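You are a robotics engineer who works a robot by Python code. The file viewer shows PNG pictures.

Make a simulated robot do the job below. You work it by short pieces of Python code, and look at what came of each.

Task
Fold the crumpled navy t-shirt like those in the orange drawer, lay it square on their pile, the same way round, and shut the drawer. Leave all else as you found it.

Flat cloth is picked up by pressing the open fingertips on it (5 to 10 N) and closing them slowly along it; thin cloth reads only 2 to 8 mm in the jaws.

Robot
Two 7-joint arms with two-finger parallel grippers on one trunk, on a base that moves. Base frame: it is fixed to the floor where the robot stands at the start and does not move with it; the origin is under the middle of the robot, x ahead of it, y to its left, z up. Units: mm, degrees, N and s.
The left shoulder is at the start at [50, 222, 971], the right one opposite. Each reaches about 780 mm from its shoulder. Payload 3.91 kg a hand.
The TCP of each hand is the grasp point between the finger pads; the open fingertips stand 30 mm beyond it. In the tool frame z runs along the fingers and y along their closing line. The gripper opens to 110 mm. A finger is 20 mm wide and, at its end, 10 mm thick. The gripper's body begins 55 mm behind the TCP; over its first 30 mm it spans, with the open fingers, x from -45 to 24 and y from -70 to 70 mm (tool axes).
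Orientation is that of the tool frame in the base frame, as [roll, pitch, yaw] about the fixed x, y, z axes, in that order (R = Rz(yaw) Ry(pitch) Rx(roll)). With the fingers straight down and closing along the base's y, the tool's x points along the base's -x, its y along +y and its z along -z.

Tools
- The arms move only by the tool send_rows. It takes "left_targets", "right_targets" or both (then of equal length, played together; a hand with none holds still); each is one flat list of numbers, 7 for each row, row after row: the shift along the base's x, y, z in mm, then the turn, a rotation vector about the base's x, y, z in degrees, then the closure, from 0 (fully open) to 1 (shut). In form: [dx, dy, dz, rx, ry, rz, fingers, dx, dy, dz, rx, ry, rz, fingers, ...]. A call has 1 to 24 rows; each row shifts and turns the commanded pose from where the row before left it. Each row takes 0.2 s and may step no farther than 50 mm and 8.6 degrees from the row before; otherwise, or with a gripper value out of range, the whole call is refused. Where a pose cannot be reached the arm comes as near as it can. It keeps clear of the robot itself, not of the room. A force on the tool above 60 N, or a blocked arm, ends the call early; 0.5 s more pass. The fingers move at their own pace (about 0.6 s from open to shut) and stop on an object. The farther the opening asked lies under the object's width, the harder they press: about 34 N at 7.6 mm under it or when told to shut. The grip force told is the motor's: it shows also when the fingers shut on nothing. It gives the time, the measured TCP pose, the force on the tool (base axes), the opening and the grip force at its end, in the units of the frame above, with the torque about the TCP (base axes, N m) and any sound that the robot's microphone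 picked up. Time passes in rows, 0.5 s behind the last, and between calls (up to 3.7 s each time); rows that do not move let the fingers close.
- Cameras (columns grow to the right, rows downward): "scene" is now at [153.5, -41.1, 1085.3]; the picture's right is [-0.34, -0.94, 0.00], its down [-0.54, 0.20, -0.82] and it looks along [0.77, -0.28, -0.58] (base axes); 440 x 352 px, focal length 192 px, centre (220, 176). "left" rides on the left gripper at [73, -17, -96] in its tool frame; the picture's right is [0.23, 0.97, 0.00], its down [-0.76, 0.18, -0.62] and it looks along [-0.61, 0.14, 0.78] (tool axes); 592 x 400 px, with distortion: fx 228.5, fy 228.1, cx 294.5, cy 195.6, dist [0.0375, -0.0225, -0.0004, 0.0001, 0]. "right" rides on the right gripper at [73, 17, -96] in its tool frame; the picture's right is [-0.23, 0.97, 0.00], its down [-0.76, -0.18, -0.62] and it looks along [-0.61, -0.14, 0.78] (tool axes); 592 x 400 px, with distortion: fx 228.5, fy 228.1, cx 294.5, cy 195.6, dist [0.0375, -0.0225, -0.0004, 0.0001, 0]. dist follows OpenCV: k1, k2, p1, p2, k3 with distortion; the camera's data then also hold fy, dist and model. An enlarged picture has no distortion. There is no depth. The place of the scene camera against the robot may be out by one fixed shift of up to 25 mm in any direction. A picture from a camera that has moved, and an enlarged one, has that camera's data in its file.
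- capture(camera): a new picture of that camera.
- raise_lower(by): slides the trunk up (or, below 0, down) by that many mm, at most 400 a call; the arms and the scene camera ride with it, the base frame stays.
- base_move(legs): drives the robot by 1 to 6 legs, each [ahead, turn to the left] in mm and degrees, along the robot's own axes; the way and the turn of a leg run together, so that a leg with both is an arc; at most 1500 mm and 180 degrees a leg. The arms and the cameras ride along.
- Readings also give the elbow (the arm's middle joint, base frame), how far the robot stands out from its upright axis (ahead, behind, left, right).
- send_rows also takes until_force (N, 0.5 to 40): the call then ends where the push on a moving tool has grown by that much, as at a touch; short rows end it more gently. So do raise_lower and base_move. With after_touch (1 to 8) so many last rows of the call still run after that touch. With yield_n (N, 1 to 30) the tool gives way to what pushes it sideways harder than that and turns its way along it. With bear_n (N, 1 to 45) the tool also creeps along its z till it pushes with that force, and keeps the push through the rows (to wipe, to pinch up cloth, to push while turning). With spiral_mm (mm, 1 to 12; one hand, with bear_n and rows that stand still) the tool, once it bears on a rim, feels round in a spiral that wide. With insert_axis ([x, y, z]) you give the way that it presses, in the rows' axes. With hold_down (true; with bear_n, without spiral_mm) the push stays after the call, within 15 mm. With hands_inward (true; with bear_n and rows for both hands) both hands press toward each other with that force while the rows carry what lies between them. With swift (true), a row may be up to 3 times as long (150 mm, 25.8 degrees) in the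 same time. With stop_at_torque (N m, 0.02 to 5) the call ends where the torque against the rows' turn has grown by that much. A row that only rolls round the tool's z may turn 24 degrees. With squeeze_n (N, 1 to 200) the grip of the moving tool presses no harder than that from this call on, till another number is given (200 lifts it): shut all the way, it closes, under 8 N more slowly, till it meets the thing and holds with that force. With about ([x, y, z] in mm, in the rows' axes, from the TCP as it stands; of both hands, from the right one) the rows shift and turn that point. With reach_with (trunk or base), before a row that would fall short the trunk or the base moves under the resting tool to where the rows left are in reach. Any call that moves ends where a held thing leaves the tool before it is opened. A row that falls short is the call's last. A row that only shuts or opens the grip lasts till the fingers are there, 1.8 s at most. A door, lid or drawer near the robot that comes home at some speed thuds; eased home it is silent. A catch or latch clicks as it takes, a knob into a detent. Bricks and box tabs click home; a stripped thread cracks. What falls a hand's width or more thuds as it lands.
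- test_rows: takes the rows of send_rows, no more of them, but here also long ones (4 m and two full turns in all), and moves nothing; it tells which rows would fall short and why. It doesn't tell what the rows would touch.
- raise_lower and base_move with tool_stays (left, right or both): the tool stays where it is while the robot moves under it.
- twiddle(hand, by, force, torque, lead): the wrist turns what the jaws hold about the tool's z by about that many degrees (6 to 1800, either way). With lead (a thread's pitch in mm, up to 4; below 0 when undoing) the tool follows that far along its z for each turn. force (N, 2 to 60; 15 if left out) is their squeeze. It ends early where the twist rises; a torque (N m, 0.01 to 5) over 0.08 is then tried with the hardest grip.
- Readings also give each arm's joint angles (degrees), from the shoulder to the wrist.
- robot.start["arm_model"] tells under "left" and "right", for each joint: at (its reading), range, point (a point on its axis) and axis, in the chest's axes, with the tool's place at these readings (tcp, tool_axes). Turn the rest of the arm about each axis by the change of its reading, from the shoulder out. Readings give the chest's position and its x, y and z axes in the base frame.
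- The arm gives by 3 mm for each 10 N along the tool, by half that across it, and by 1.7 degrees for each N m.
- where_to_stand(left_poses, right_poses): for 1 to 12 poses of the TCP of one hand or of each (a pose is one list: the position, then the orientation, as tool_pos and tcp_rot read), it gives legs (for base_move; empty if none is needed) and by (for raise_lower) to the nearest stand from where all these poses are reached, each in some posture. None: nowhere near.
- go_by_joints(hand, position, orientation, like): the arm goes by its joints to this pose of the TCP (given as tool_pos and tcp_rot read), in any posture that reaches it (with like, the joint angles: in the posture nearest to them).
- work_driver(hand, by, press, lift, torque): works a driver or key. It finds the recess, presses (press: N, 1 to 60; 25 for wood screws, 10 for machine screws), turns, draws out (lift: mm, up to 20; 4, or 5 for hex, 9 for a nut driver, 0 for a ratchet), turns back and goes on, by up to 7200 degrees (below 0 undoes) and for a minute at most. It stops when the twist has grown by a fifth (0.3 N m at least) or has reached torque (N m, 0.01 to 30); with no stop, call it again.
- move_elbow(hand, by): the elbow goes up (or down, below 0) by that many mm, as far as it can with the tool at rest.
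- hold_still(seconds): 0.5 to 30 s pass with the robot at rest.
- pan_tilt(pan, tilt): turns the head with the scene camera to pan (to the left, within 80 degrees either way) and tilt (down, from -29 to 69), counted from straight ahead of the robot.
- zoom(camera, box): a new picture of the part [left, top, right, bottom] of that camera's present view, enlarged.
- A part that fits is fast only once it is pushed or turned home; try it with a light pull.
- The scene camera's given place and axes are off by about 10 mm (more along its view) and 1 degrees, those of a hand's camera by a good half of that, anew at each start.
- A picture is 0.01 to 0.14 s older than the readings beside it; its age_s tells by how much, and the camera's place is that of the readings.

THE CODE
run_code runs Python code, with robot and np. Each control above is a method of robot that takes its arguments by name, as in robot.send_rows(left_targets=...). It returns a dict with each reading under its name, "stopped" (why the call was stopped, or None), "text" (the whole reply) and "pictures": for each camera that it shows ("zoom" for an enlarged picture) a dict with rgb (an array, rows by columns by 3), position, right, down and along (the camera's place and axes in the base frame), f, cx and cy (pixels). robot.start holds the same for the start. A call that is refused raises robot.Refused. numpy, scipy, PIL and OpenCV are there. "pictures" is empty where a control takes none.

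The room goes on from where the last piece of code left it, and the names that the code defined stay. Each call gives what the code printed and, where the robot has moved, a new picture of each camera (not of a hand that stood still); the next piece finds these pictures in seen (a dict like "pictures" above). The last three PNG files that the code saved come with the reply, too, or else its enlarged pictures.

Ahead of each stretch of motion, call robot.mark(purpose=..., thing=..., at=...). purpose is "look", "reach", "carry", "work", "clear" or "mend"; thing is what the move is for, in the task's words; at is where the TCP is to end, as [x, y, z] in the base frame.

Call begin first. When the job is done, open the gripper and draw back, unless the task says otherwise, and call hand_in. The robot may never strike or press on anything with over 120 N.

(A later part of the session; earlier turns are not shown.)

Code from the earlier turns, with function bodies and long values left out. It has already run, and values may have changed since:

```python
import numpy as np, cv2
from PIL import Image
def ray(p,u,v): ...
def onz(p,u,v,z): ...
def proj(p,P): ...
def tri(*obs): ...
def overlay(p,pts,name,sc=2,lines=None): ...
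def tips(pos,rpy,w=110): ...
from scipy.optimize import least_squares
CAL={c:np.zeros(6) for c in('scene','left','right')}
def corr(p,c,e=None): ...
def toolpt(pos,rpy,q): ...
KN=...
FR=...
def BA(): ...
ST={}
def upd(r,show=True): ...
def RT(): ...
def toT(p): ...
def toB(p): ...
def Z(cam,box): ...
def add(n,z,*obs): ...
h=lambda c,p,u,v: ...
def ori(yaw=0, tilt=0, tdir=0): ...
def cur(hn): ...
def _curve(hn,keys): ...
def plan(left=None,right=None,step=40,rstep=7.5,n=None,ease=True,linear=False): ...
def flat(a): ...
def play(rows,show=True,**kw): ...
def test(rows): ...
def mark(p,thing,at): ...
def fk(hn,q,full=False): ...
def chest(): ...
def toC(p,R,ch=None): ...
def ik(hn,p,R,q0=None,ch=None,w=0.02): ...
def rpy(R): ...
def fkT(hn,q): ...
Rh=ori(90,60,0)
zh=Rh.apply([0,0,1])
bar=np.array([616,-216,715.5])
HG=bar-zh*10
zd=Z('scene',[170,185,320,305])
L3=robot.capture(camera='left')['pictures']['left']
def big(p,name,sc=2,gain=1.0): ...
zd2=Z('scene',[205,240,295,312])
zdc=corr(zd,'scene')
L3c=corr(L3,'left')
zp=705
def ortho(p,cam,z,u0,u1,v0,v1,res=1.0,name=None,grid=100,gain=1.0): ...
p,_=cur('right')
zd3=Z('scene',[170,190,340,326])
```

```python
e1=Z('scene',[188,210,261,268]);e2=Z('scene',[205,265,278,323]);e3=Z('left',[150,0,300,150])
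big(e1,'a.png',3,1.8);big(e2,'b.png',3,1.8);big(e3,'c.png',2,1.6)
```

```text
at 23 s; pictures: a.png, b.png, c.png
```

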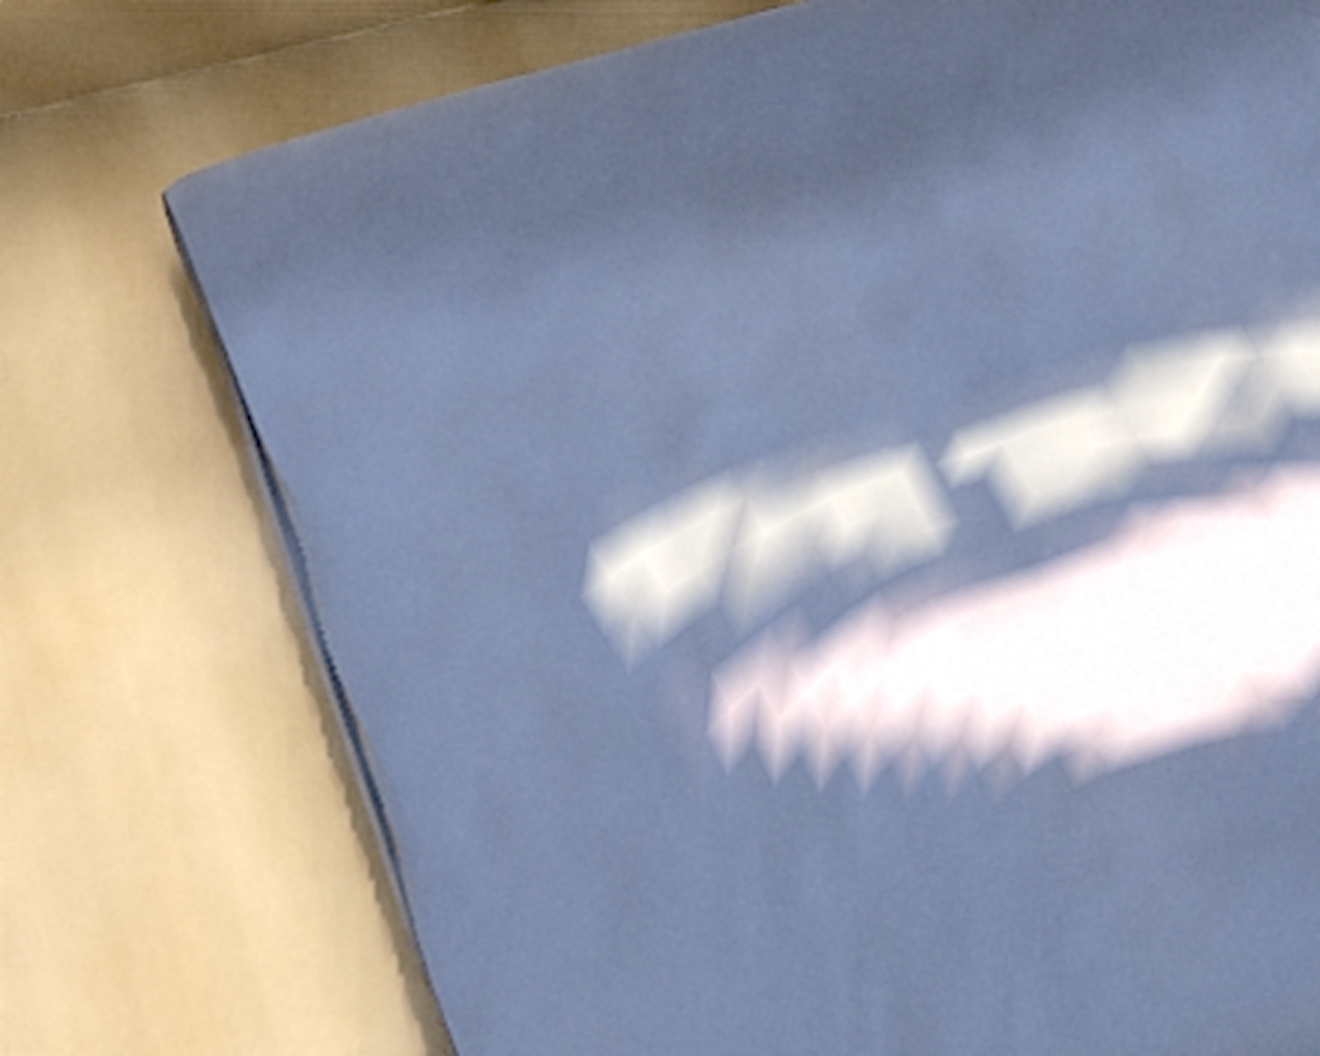

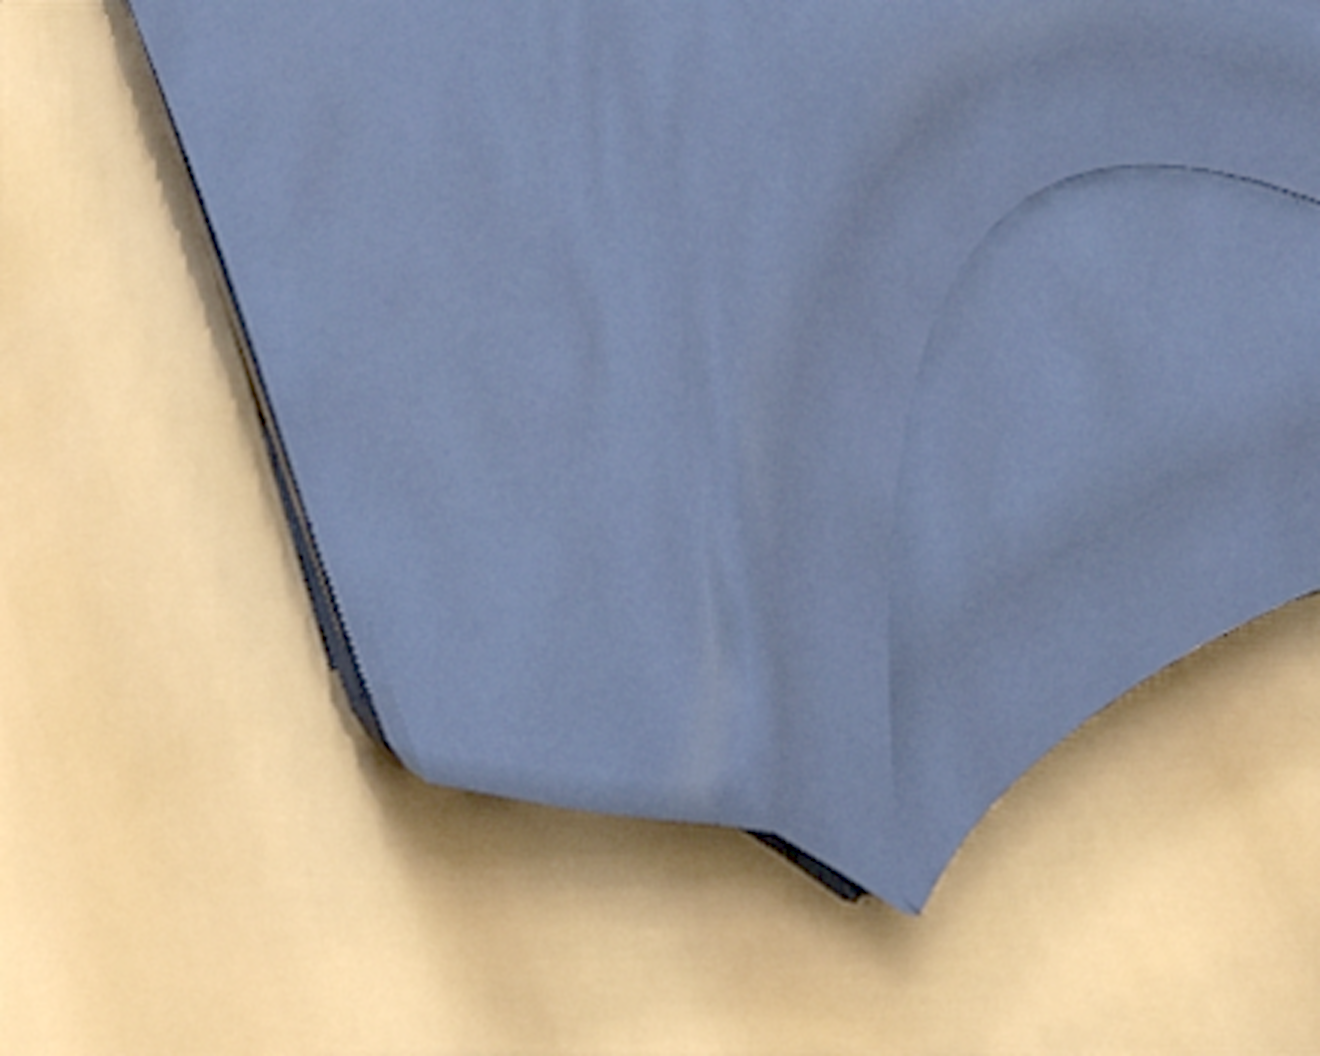

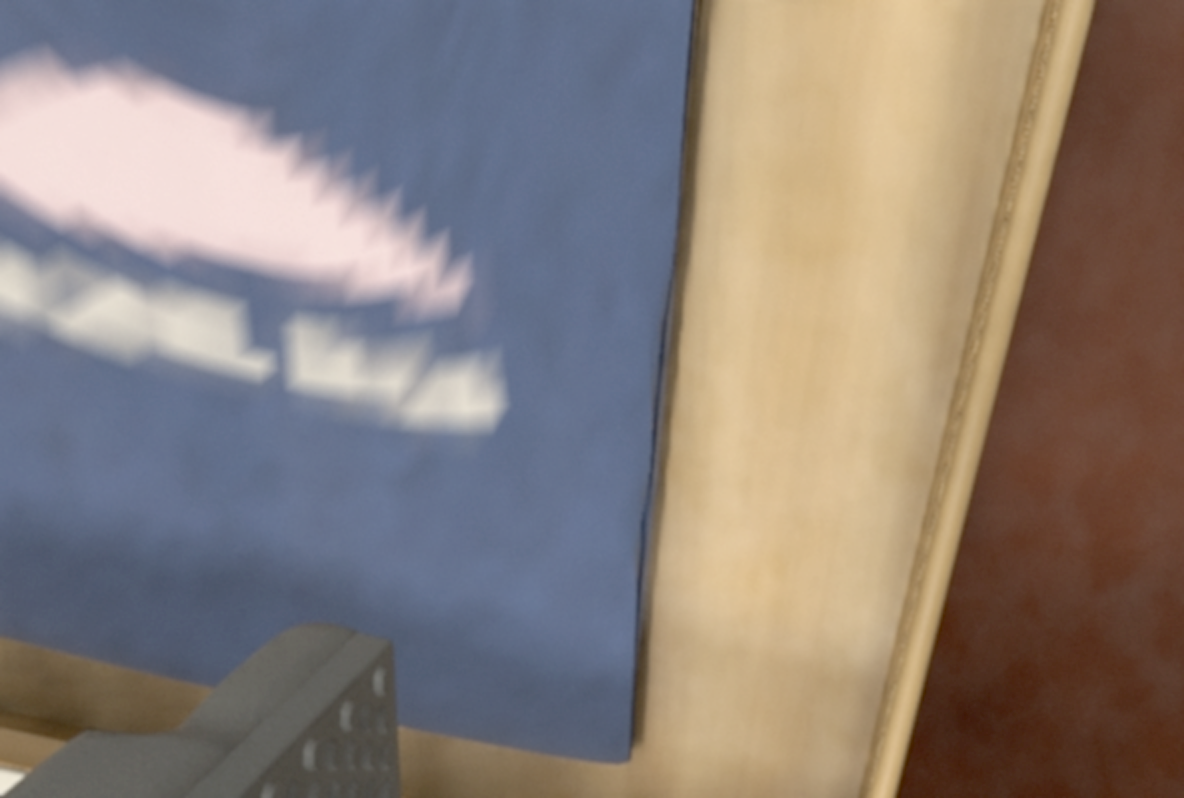

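```python
X,e=tri((corr(e1,'scene'),164/3,194/3),(corr(e3,'left'),630/2,761/2));print('farL',toT(X),e)
X,e=tri((corr(e1,'scene'),712/3,725/3),(corr(e3,'left'),471/2,275/2));print('print',toT(X),e)
R428=seen['right']
p,_=cur('right')
mark('work','orange drawer',HG)
r=play(plan(right=[([597,p[1],p[2]],Rh,1)],step=24),yield_n=8)
r=play({'right':np.array([[*toB([4,0,0]),0,0,0,1]]*4)},until_force=10)
```

```text
farL [ 656.4 -112.3  711. ] [0.3, 0.3]
print [ 491.8 -174.5  724.8] [0.6, 0.6]
t=27.5 stop=None
 left: T[ 465.2  -23.7 1089.6] rot[180.0, 0.0, 170.1] F[1.6, -2.1, 0.1] w110.0 g0.0 q[102.8, 4.1, -87.3, 71.4, -79.0, 97.4, -111.7]
 right: T[ 594.8 -216.   720.2] rot[-120.0, 0.2, -100.7] F[-3.6, 0.3, -1.0] w11.8 g33.9 q[26.4, 25.4, -49.0, 64.1, -24.9, -26.7, -13.8]
 chest [0.2, 0.0, 1171.8] xyh [1.7, 1.3, -9.7]
  ["right joints allow a turn about the tool's z of: [170.0, -230.0]"]
t=28.6 stop=None
 left: T[ 464.2  -23.7 1090.1] rot[180.0, 0.1, 170.1] F[1.5, -2.7, 0.3] w110.0 g0.1 q[102.8, 4.1, -87.3, 71.4, -79.0, 97.4, -111.7]
 right: T[ 607.5 -216.   720.2] rot[-120.0, 0.2, -100.7] F[-11.8, 2.8, -0.7] w11.8 g33.6 q[28.8, 23.7, -49.3, 59.7, -24.4, -24.8, -14.2]
 chest [-0.8, 0.4, 1171.9] xyh [1.6, 1.3, -9.7]
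  ["right joints allow a turn about the tool's z of: [180.0, -230.0]", 'heard: thud']
at 29 s; pictures: scene, right
```

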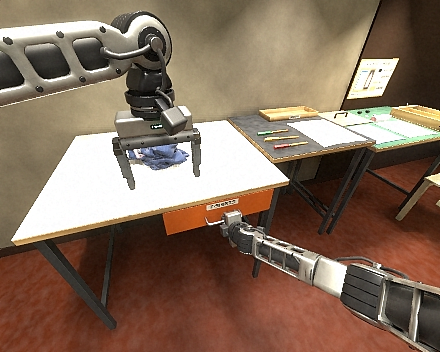

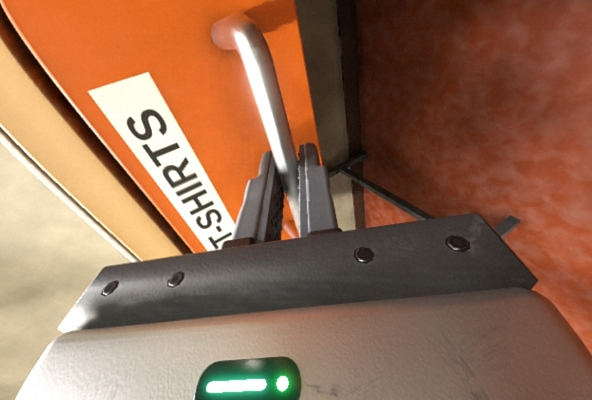

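```python
RR=ori(10,20,10);RL=ori(-10,20,-10)
pr=np.array([420,-290,1040.]);pl=np.array([420,290,1040.])
mark('clear','orange drawer handle',pr)
r=play({'right':np.array([[0,0,0,0,0,0,.68]])},show=False)
rows=plan(right=[(bar-zh*80,Rh,.66),([470,-250,880],ori(55,42,5),.4),(pr,RR,.3)]);test(rows)
r=play(rows)
qr=np.array(ST['right_joint angles'])
q,e=ik('left',pl,RL,qr);print(q,e)
q0=np.array(ST['left_joint angles'])
print(np.array([fkT('left',q0+(q-q0)*s)[0] for s in np.linspace(0,1,9)]))
```

```text
16 rows: every row is in reach
t=33.9 stop=None
 left: T[ 465.   -23.9 1089.7] rot[180.0, 0.0, 170.1] F[1.4, -1.9, 0.4] w110.0 g0.0 q[102.7, 4.1, -87.3, 71.4, -79.0, 97.4, -111.7]
 right: T[ 422.2 -290.9 1040.2] rot[-180.0, 19.6, 178.5] F[-0.2, 0.0, -1.8] w77.7 g0.0 q[41.6, 58.2, -20.3, 122.1, 69.2, -107.4, 32.7]
 chest [0.0, -0.1, 1172.3] xyh [1.7, 1.3, -9.7]
  ["right joints allow a turn about the tool's z of: [140.0, -210.0]"]
[  44.8   54.3  -23.5  120.9   67.5 -108.1   31.6] 0.0012024899815194338
[[ 464.8  -23.9 1089.6]
 [ 431.  -103.6 1122.8]
 [ 435.9 -126.2 1215.8]
 [ 488.7  -77.9 1299.1]
 [ 559.4   16.  1320. ]
 [ 604.9  115.7 1270.6]
 [ 596.5  193.5 1181.2]
 [ 529.3  246.5 1093.6]
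 [ 420.   290.  1040. ]]
at 34 s; pictures: scene, right
```

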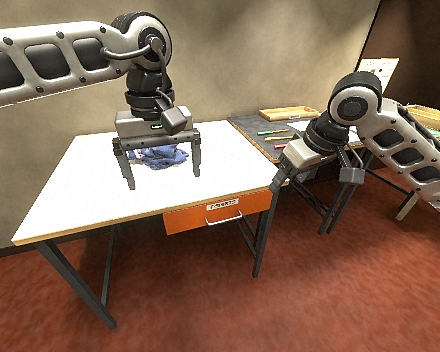

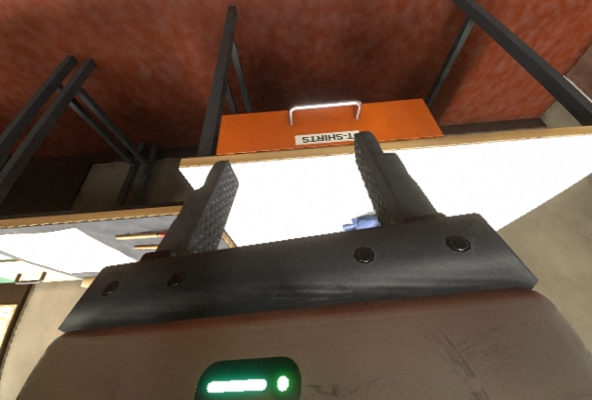

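```python
mark('reach','crumpled navy t-shirt',pl)
r=upd(robot.go_by_joints(hand='left',position=flat(toB(pl)),orientation=rpy(RL),like=flat(q)))
mark('look','room for the base at the table',pl)
r=upd(robot.pan_tilt(pan=0,tilt=60))
```

```text
t=40.2 stop=None
 left: T[ 419.8  290.2 1040. ] rot[179.9, 20.0, 158.9] F[-1.4, -1.7, -0.3] w110.0 g0.0 q[49.5, 59.3, -30.8, 120.9, 71.1, -102.8, 33.8]
 right: T[ 422.2 -290.9 1040. ] rot[-179.9, 19.6, 178.6] F[-0.7, 0.0, -1.2] w77.7 g0.0 q[41.6, 58.2, -20.3, 122.2, 69.2, -107.4, 32.6]
 chest [0.0, -0.1, 1172.0] xyh [1.7, 1.3, -9.7]
t=41.5 stop=None
 left: T[ 420.   290.4 1039.8] rot[179.9, 20.0, 158.8] F[-1.5, -1.7, -0.2] w110.0 g0.1 q[49.5, 59.3, -30.8, 120.9, 71.1, -102.8, 33.7]
 right: T[ 422.2 -290.8 1040. ] rot[-179.9, 19.6, 178.6] F[-0.8, 0.1, -1.3] w77.7 g0.0 q[41.6, 58.2, -20.3, 122.2, 69.2, -107.4, 32.6]
 chest [0.0, 0.0, 1172.0] xyh [1.7, 1.3, -9.7]
at 42 s; pictures: scene, left
```

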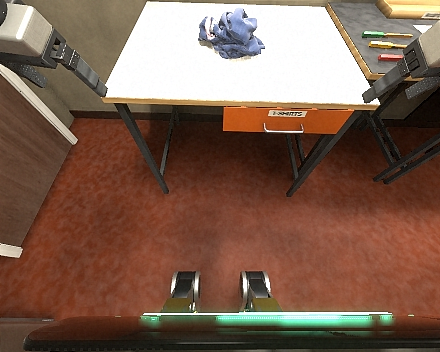

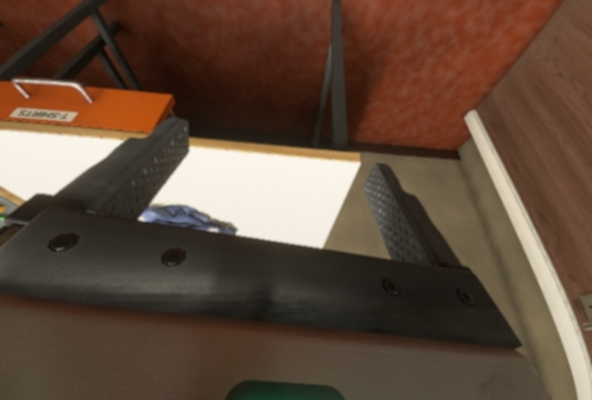

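```python
S5=seen['scene'];L5=seen['left']
print({k:v for k,v in S5.items() if k!='rgb'})
o,d=ray(corr(R428,'right'),590,122);o=toT(o);d=toT(d)
for v in(-200,-170,-140,-110):print(v,o+d*(v-o[1])/d[1])
o,d=ray(corr(R428,'right'),521,150);o=toT(o);d=toT(d)
for v in(-170,-140,-110):print('front',v,o+d*(v-o[1])/d[1])
for z_ in(500,600,700):print([toT(onz(corr(S5,'scene'),*q,z_)) for q in[(255,271),(269,288),(172,288)]])
print([toT(onz(corr(S5,'scene'),*q,816)) for q in[(101,97),(382,104),(146,1.5),(325,7),(232,35),(200,40),(265,48),(232,59)]])
zh_=Z('scene',[190,0,275,68]);big(zh_,'a.png',3,1.2)
```

```text
{'position': array([ 125. ,  -22. , 1240.4]), 'right': array([-0.2, -1. ,  0. ]), 'down': array([-0.9,  0.2, -0.5]), 'along': array([ 0.5, -0.1, -0.9]), 'f': 192.5, 'cx': 220.0, 'cy': 176.0, 'age_s': 0.036}
-200 [ 122.8 -200.   547. ]
-170 [ 135.  -170.   477.6]
-140 [ 147.1 -140.   408.1]
-110 [ 159.3 -110.   338.7]
front -170 [ 150.3 -170.   545.5]
front -140 [ 166.4 -140.   493.3]
front -110 [ 182.4 -110.   441. ]
[array([ 168.4, -118.5,  500. ]), array([ 118.2, -162.2,  500. ]), array([110.5, 161.9, 500. ])]
[array([ 161.7, -100.2,  600. ]), array([ 118.2, -138. ,  600. ]), array([111.6, 142.5, 600. ])]
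[array([155. , -81.9, 700. ]), array([ 118.3, -113.9,  700. ]), array([112.6, 123.1, 700. ])]
[array([649.9, 413.3, 816. ]), array([ 661.4, -521. ,  816. ]), array([1405. ,  427.7,  816. ]), array([1417.1, -517.3,  816. ]), array([1086.6,  -21.3,  816. ]), array([1034.2,  116.6,  816. ]), array([ 987.9, -158.7,  816. ]), array([897.9, -20. , 816. ])]
at 42 s; pictures: a.png
```

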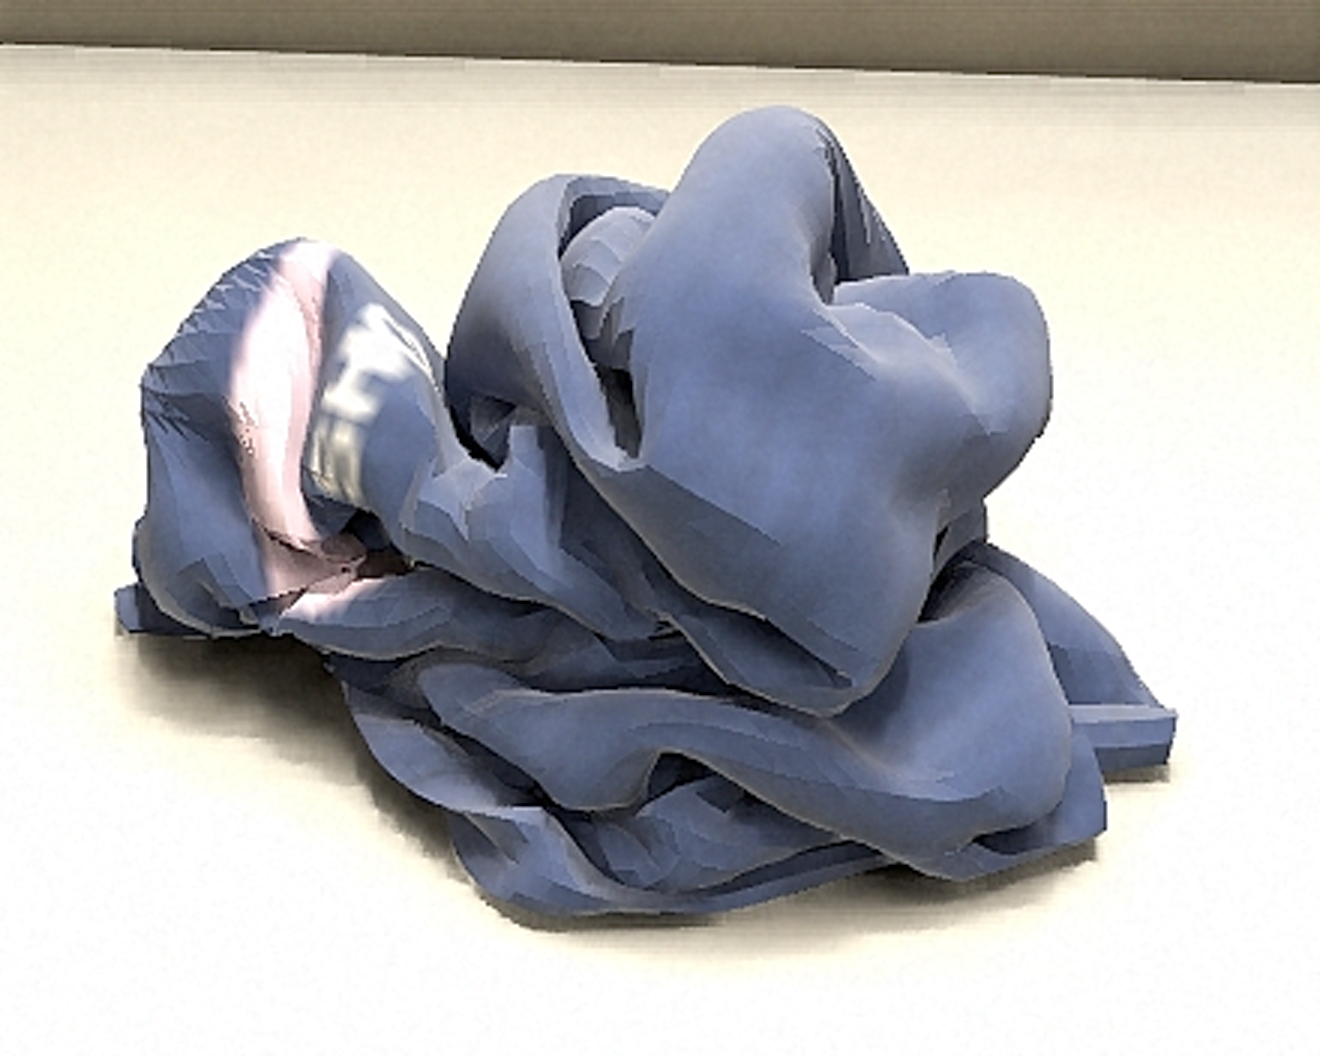

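```python
mark('reach','crumpled navy t-shirt',[840,-330,1100])
r=upd(robot.base_move(legs=[[211,-13],[211,11.7]]))
r=upd(robot.raise_lower(by=60))
print(toT(ST['chest position']),ST['chest axes'],ST['stands out'],ST['trunk travel left (down, up)'])
```

```text
t=44.7 stop=None
 left: T[ 844.6  244.  1039.8] rot[179.9, 20.0, 157.9] F[-0.3, -2.7, 1.0] w110.0 g0.0 q[49.5, 59.3, -30.8, 120.9, 71.1, -102.8, 33.7]
 right: T[ 837.7 -337.5 1040.1] rot[-179.9, 19.6, 177.7] F[-0.3, -0.5, 0.0] w77.7 g0.1 q[41.6, 58.3, -20.2, 122.1, 69.3, -107.4, 32.5]
 chest [404.5, -120.4, 1171.9] xyh [407.1, -123.6, -10.6]
t=46.0 stop=None
 left: T[ 844.9  243.9 1099. ] rot[179.9, 19.9, 157.9] F[-0.4, -1.7, 1.1] w110.0 g0.0 q[49.6, 59.4, -31.1, 120.9, 71.1, -102.7, 33.8]
 right: T[ 838.  -337.7 1099.5] rot[-179.9, 19.6, 177.7] F[-0.2, -0.4, -1.8] w77.7 g0.1 q[41.5, 58.4, -20.2, 122.2, 69.3, -107.3, 32.5]
 chest [404.9, -120.6, 1231.6] xyh [402.4, -119.7, -10.8]
[ 420.6  -39.7 1231.6] [[0.9822, -0.1878, -0.0001], [0.1878, 0.9822, 0.0], [0.0001, 0.0, 1.0]] [460.0, 290.0, 550.0, 550.0] [-474.0, 9.0]
at 46 s; pictures: scene, right, left
```

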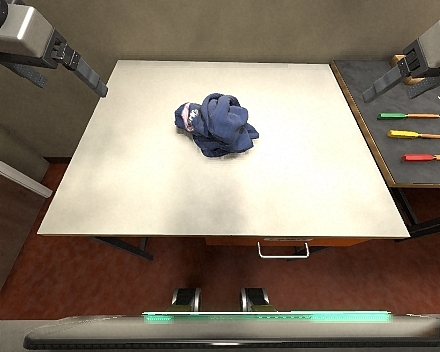

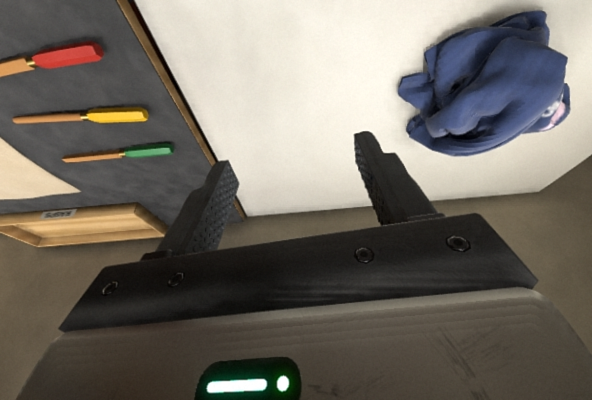

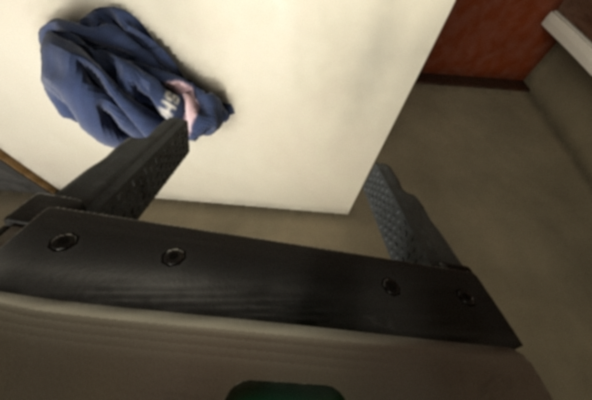

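```python
S6,L6,R6=seen['scene'],seen['left'],seen['right']
hs=Z('scene',[168,85,266,163]);hr=Z('right',[370,0,592,165]);hl=Z('left',[25,0,250,155])
big(hs,'a.png',3,1.4);big(hr,'b.png',2,1.5);big(hl,'c.png',2,1.7)
```

```text
at 46 s; pictures: a.png, b.png, c.png
```

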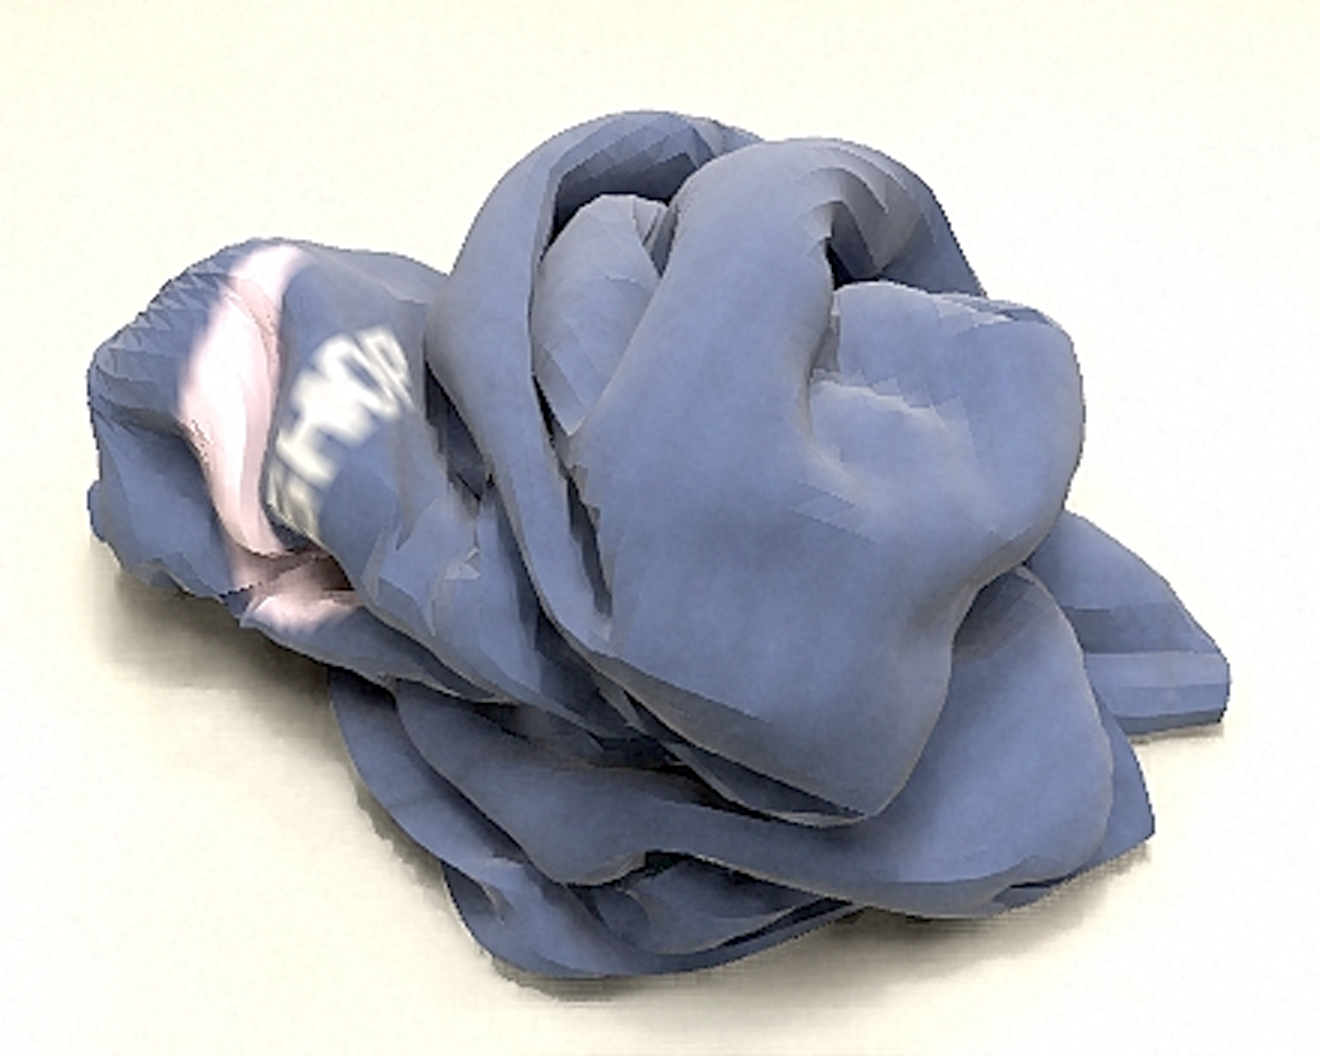

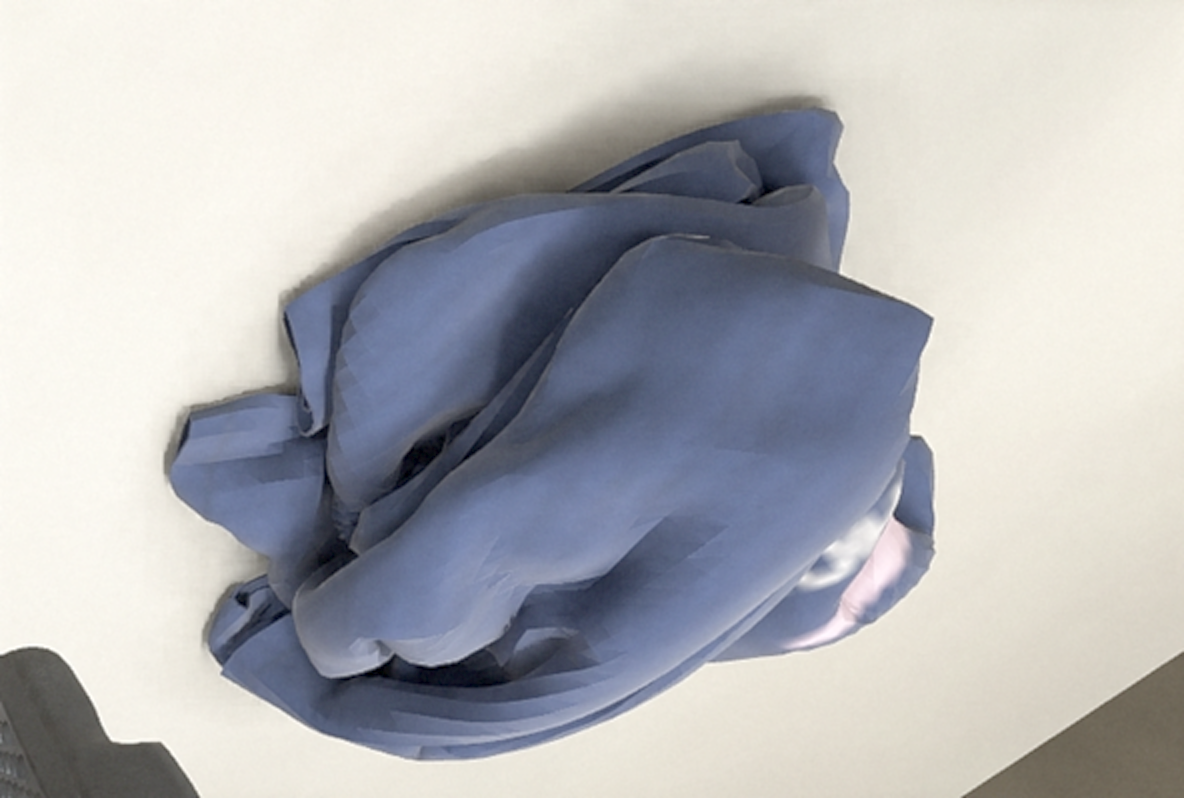

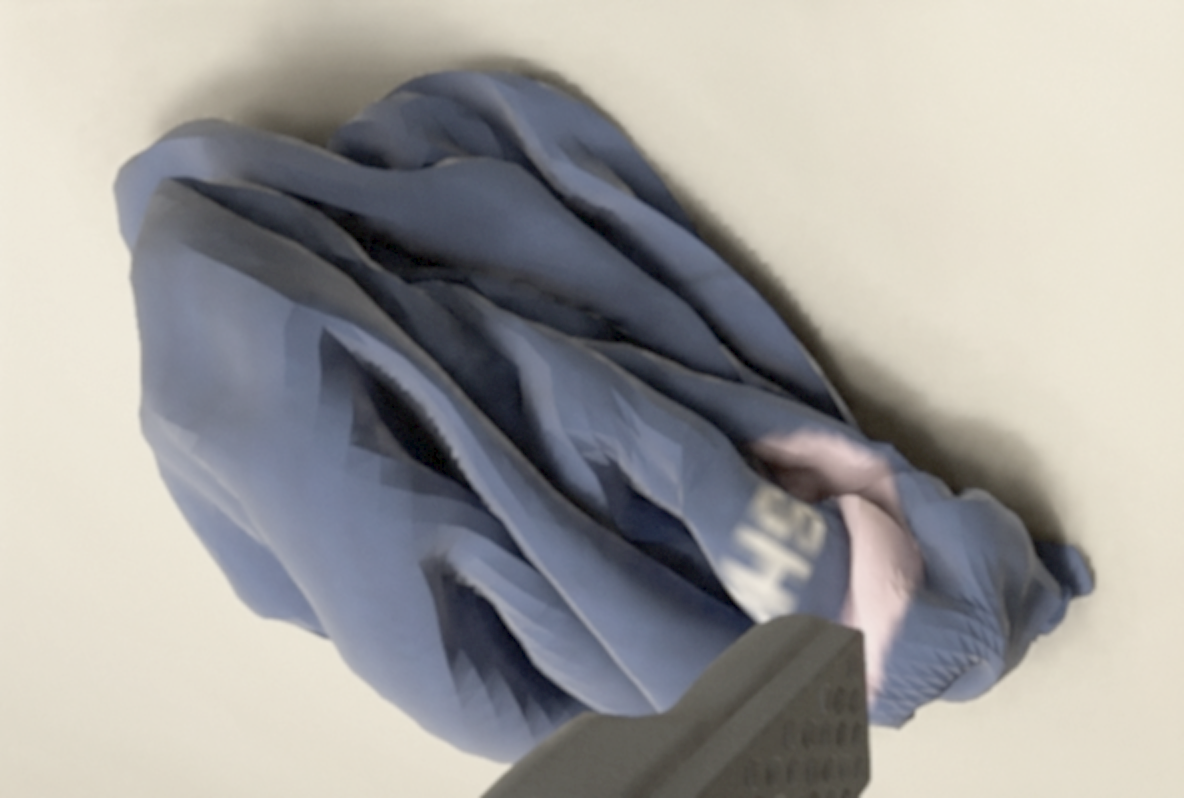

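```python
c1=Z('scene',[10,190,120,278]);c2=Z('scene',[320,190,430,278]);c3=Z('scene',[50,35,160,123]);c4=Z('scene',[310,35,420,123])
Image.fromarray(np.vstack([np.hstack([c3['rgb'],c4['rgb']]),np.hstack([c1['rgb'],c2['rgb']])])).resize((1760,1408),Image.BICUBIC).save('a.png')
big(R6,'b.png',2);big(L6,'c.png',2)
print(c1['f'],c1['cx'],c1['cy'])
```

```text
770.1 840.0 -56.0
at 46 s; pictures: a.png, b.png, c.png
```

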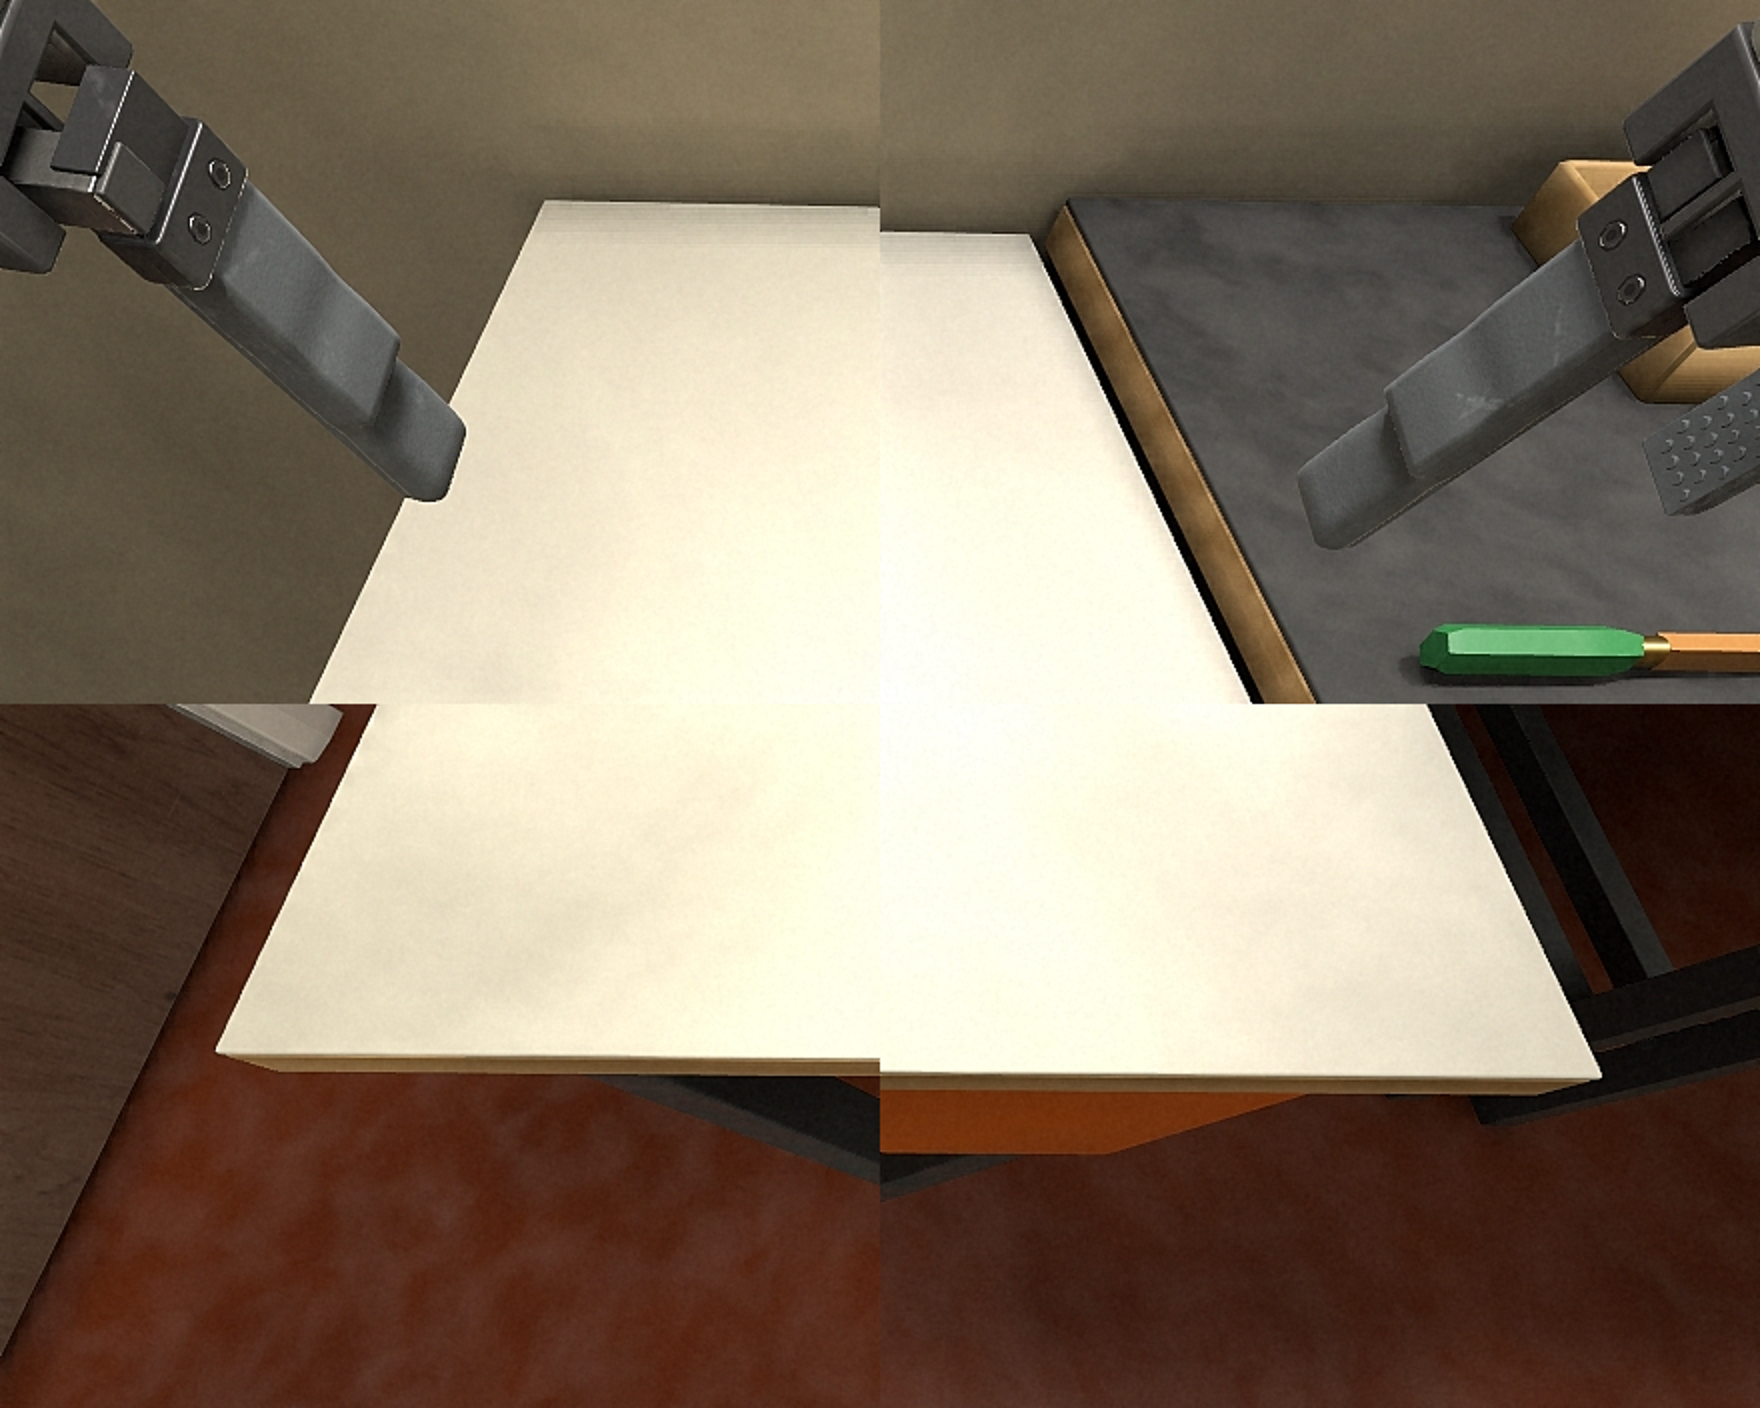

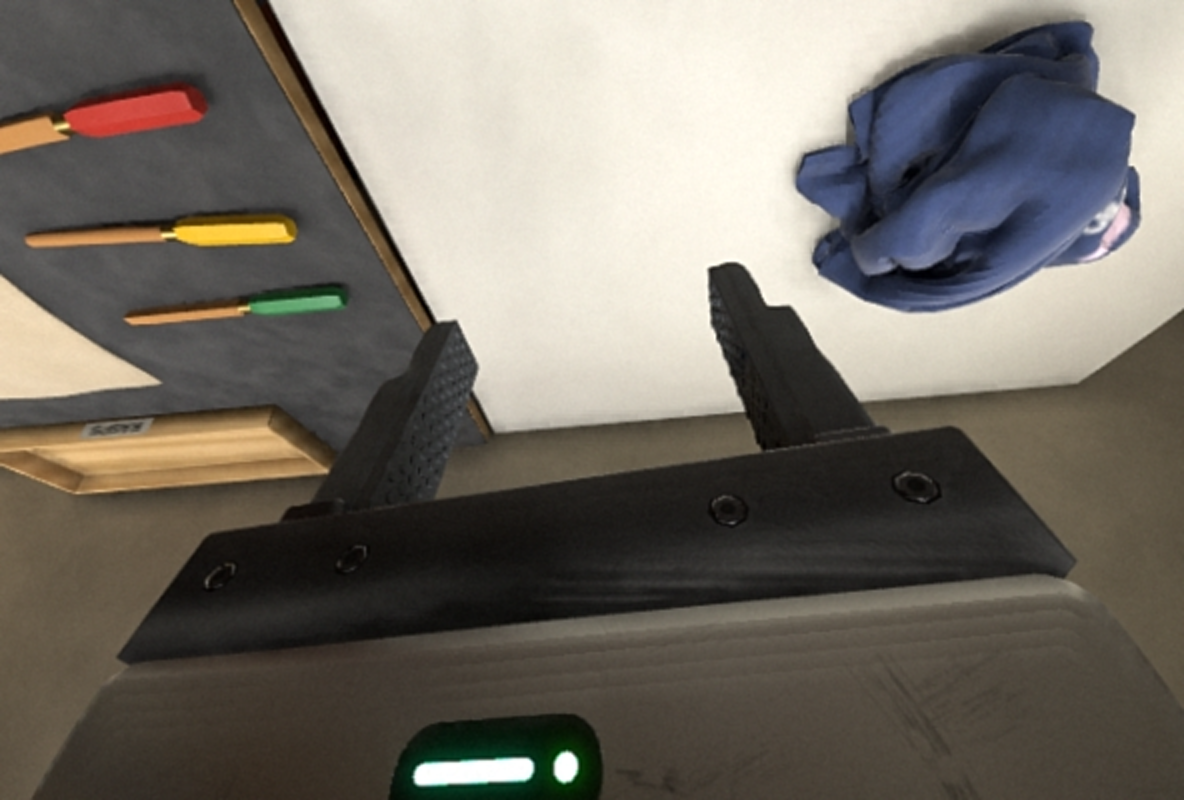

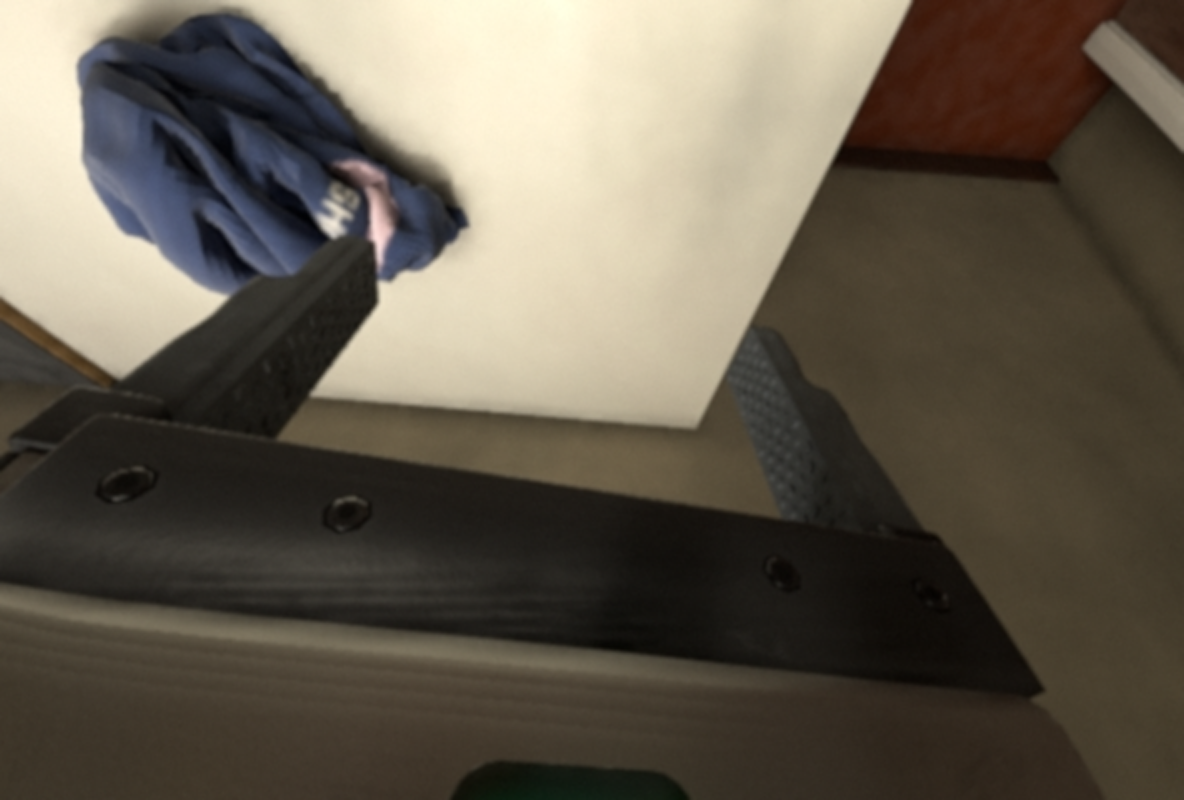

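```python
CAL['scene']=np.concatenate([CAL['scene'][:6],np.zeros(3)])
def corr(p,c,e=None):
    if e is None:e=CAL['scene' if c=='head' else c]
    q=dict(p);A=np.stack([p['right'],p['down'],p['along']],1)
    U,_,Vt=np.linalg.svd(A);A=U@Vt
    q['position']=np.array(p['position'])+A@e[:3]
    if c in('scene','head'):
        hd=np.arctan2(A[0,0],-A[1,0])+(np.radians(19.9) if c=='scene' else 0)
        q['position']=q['position']+np.array([np.cos(hd)*e[6]-np.sin(hd)*e[7],np.sin(hd)*e[6]+np.cos(hd)*e[7],e[8]])
    B=A@cv2.Rodrigues(np.radians(e[3:6]))[0]
    q['right'],q['down'],q['along']=B.T
    return q
def BA(show=False):
    names=list(FR);X0=[tri(*[(corr(p,c),u,v) for c,p,u,v in FR[n][0]])[0] for n in names]
    def f(x,lab=None):
        E={'scene':x[:9],'head':x[:9],'left':x[9:15],'right':x[15:21]};r=[]
        r+=list(E['scene']/[10,10,14,1,1,1,12,12,12]);r+=list(E['left']/[5,5,6,.6,.6,.6]);r+=list(E['right']/[5,5,6,.6,.6,.6])
        for c,p,u,v,P in KN:
            d=(proj(corr(p,c,E[c]),P)[0]-[u,v])/(2.5 if p['f']>400 else 1.2);r+=list(d)
            if lab is not None and np.abs(d).max()>2:print('KN',c,u,v,d)
        tz=[]
        for i,n in enumerate(names):
            P=x[21+3*i:24+3*i]
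            for c,p,u,v in FR[n][0]:
                d=(proj(corr(p,c,E[c]),P)[0]-[u,v])/(1.5 if p['f']>400 else 1.2);r+=list(d)
                if lab is not None and np.abs(d).max()>2:print(n,c,u,v,d)
            if FR[n][1] is not None:r.append((P[2]-FR[n][1])/(2 if FR[n][1]==0 else .5))
            if n in('tFL','tFR','tBL','tBR'):tz.append(P[2])
        r+=list((np.array(tz)-np.mean(tz))/.5)
        return np.array(r)
    s=least_squares(f,np.concatenate([CAL['scene'],CAL['left'],CAL['right']]+X0),loss='soft_l1')
    CAL['scene'],CAL['left'],CAL['right']=s.x[:9],s.x[9:15],s.x[15:21]
    print(CAL,'rms',np.sqrt(np.mean(s.fun**2)));f(s.x,1)
    return {n:s.x[21+3*i:24+3*i] for i,n in enumerate(names)}
add('tFL',None,h('head',c1,216,1051-704),('head',S5,101,97),('left',L5,360,161))
add('tFR',None,h('head',c2,1602-880,1077-704))
add('tBL',None,h('head',c3,545,200),h('right',R6,1078,383),h('left',L6,696,429),('head',S5,146,1.5))
add('tBR',None,h('head',c4,1029-880,235),h('right',R6,496,433),('head',S5,325,7))
add('h1',None,('head',hs,1228/3,657/3),h('right',hr,171,478))
add('h2',None,('head',hs,1154/3,830/3),h('right',hr,283,309))
add('h3',None,('head',hs,272/3,482/3),h('left',hl,770,487))
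FR.pop('h3')
LP=(ST['left_tool_pos'],ST['left_tcp_rot']);RP=(ST['right_tool_pos'],ST['right_tcp_rot'])
KN+=[('head',c3,467/2,427/2,toolpt(*LP,[-9.5,-64.5,29.5])),('head',c3,443/2,503/2,toolpt(*LP,[9.5,-64.5,29.5])),
('head',c4,(1296-880)/2,474/2,toolpt(*RP,[-9.5,48.4,29.5])),('head',c4,(1321-880)/2,550/2,toolpt(*RP,[9.5,48.4,29.5])),
('head',c4,(1642-880)/2,439/2,toolpt(*RP,[-9.5,-38.9,29.5])),('head',c4,(1668-880)/2,516/2,toolpt(*RP,[9.5,-38.9,29.5]))]
PT=BA()
for k in('bend','bendR','tFL','tFR','tBL','tBR','h1','h2'):print(k,toT(PT[k]))
```

```text
{'scene': array([-6.5,  3.6, -3.7, -0.2,  0.8, -0.7, -1.5,  8.3,  0.3]), 'left': array([ 6.7,  3.3,  5.4, -0.4, -0.1, -0.4]), 'right': array([ 3. ,  0.9, -0.1, -0.4, -0.3, -0.6])} rms 0.8034567126046869
tFR scene 341 138 [6.6 3.2]
tFL left 461 216 [1.9 2.6]
h1 head 409.3333333333333 219.0 [-0.2 -3. ]
h1 right 85.5 239.0 [-0.3 -2.6]
bend [ 619.4 -149.3  715.2]
bendR [ 620.  -284.5  715.4]
tFL [649.1 410.7 820.5]
tFR [ 652.9 -504.1  820.7]
tBL [1391.1  416.6  820.7]
tBR [1394.6 -504.5  820.7]
h1 [ 978.9 -156.8  829.6]
h2 [ 924.6 -135.3  825.5]
at 46 s; pictures: none, as the robot has not moved
```

```python
ZT=820.5
g1=Z('right',[385,40,505,145]);g2=Z('left',[150,60,250,150]);g3=Z('scene',[190,110,263,168])
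big(g1,'a.png',2,1.7);big(g2,'b.png',2,1.9);big(g3,'c.png',3,1.6)
```

```text
at 46 s; pictures: a.png, b.png, c.png
```

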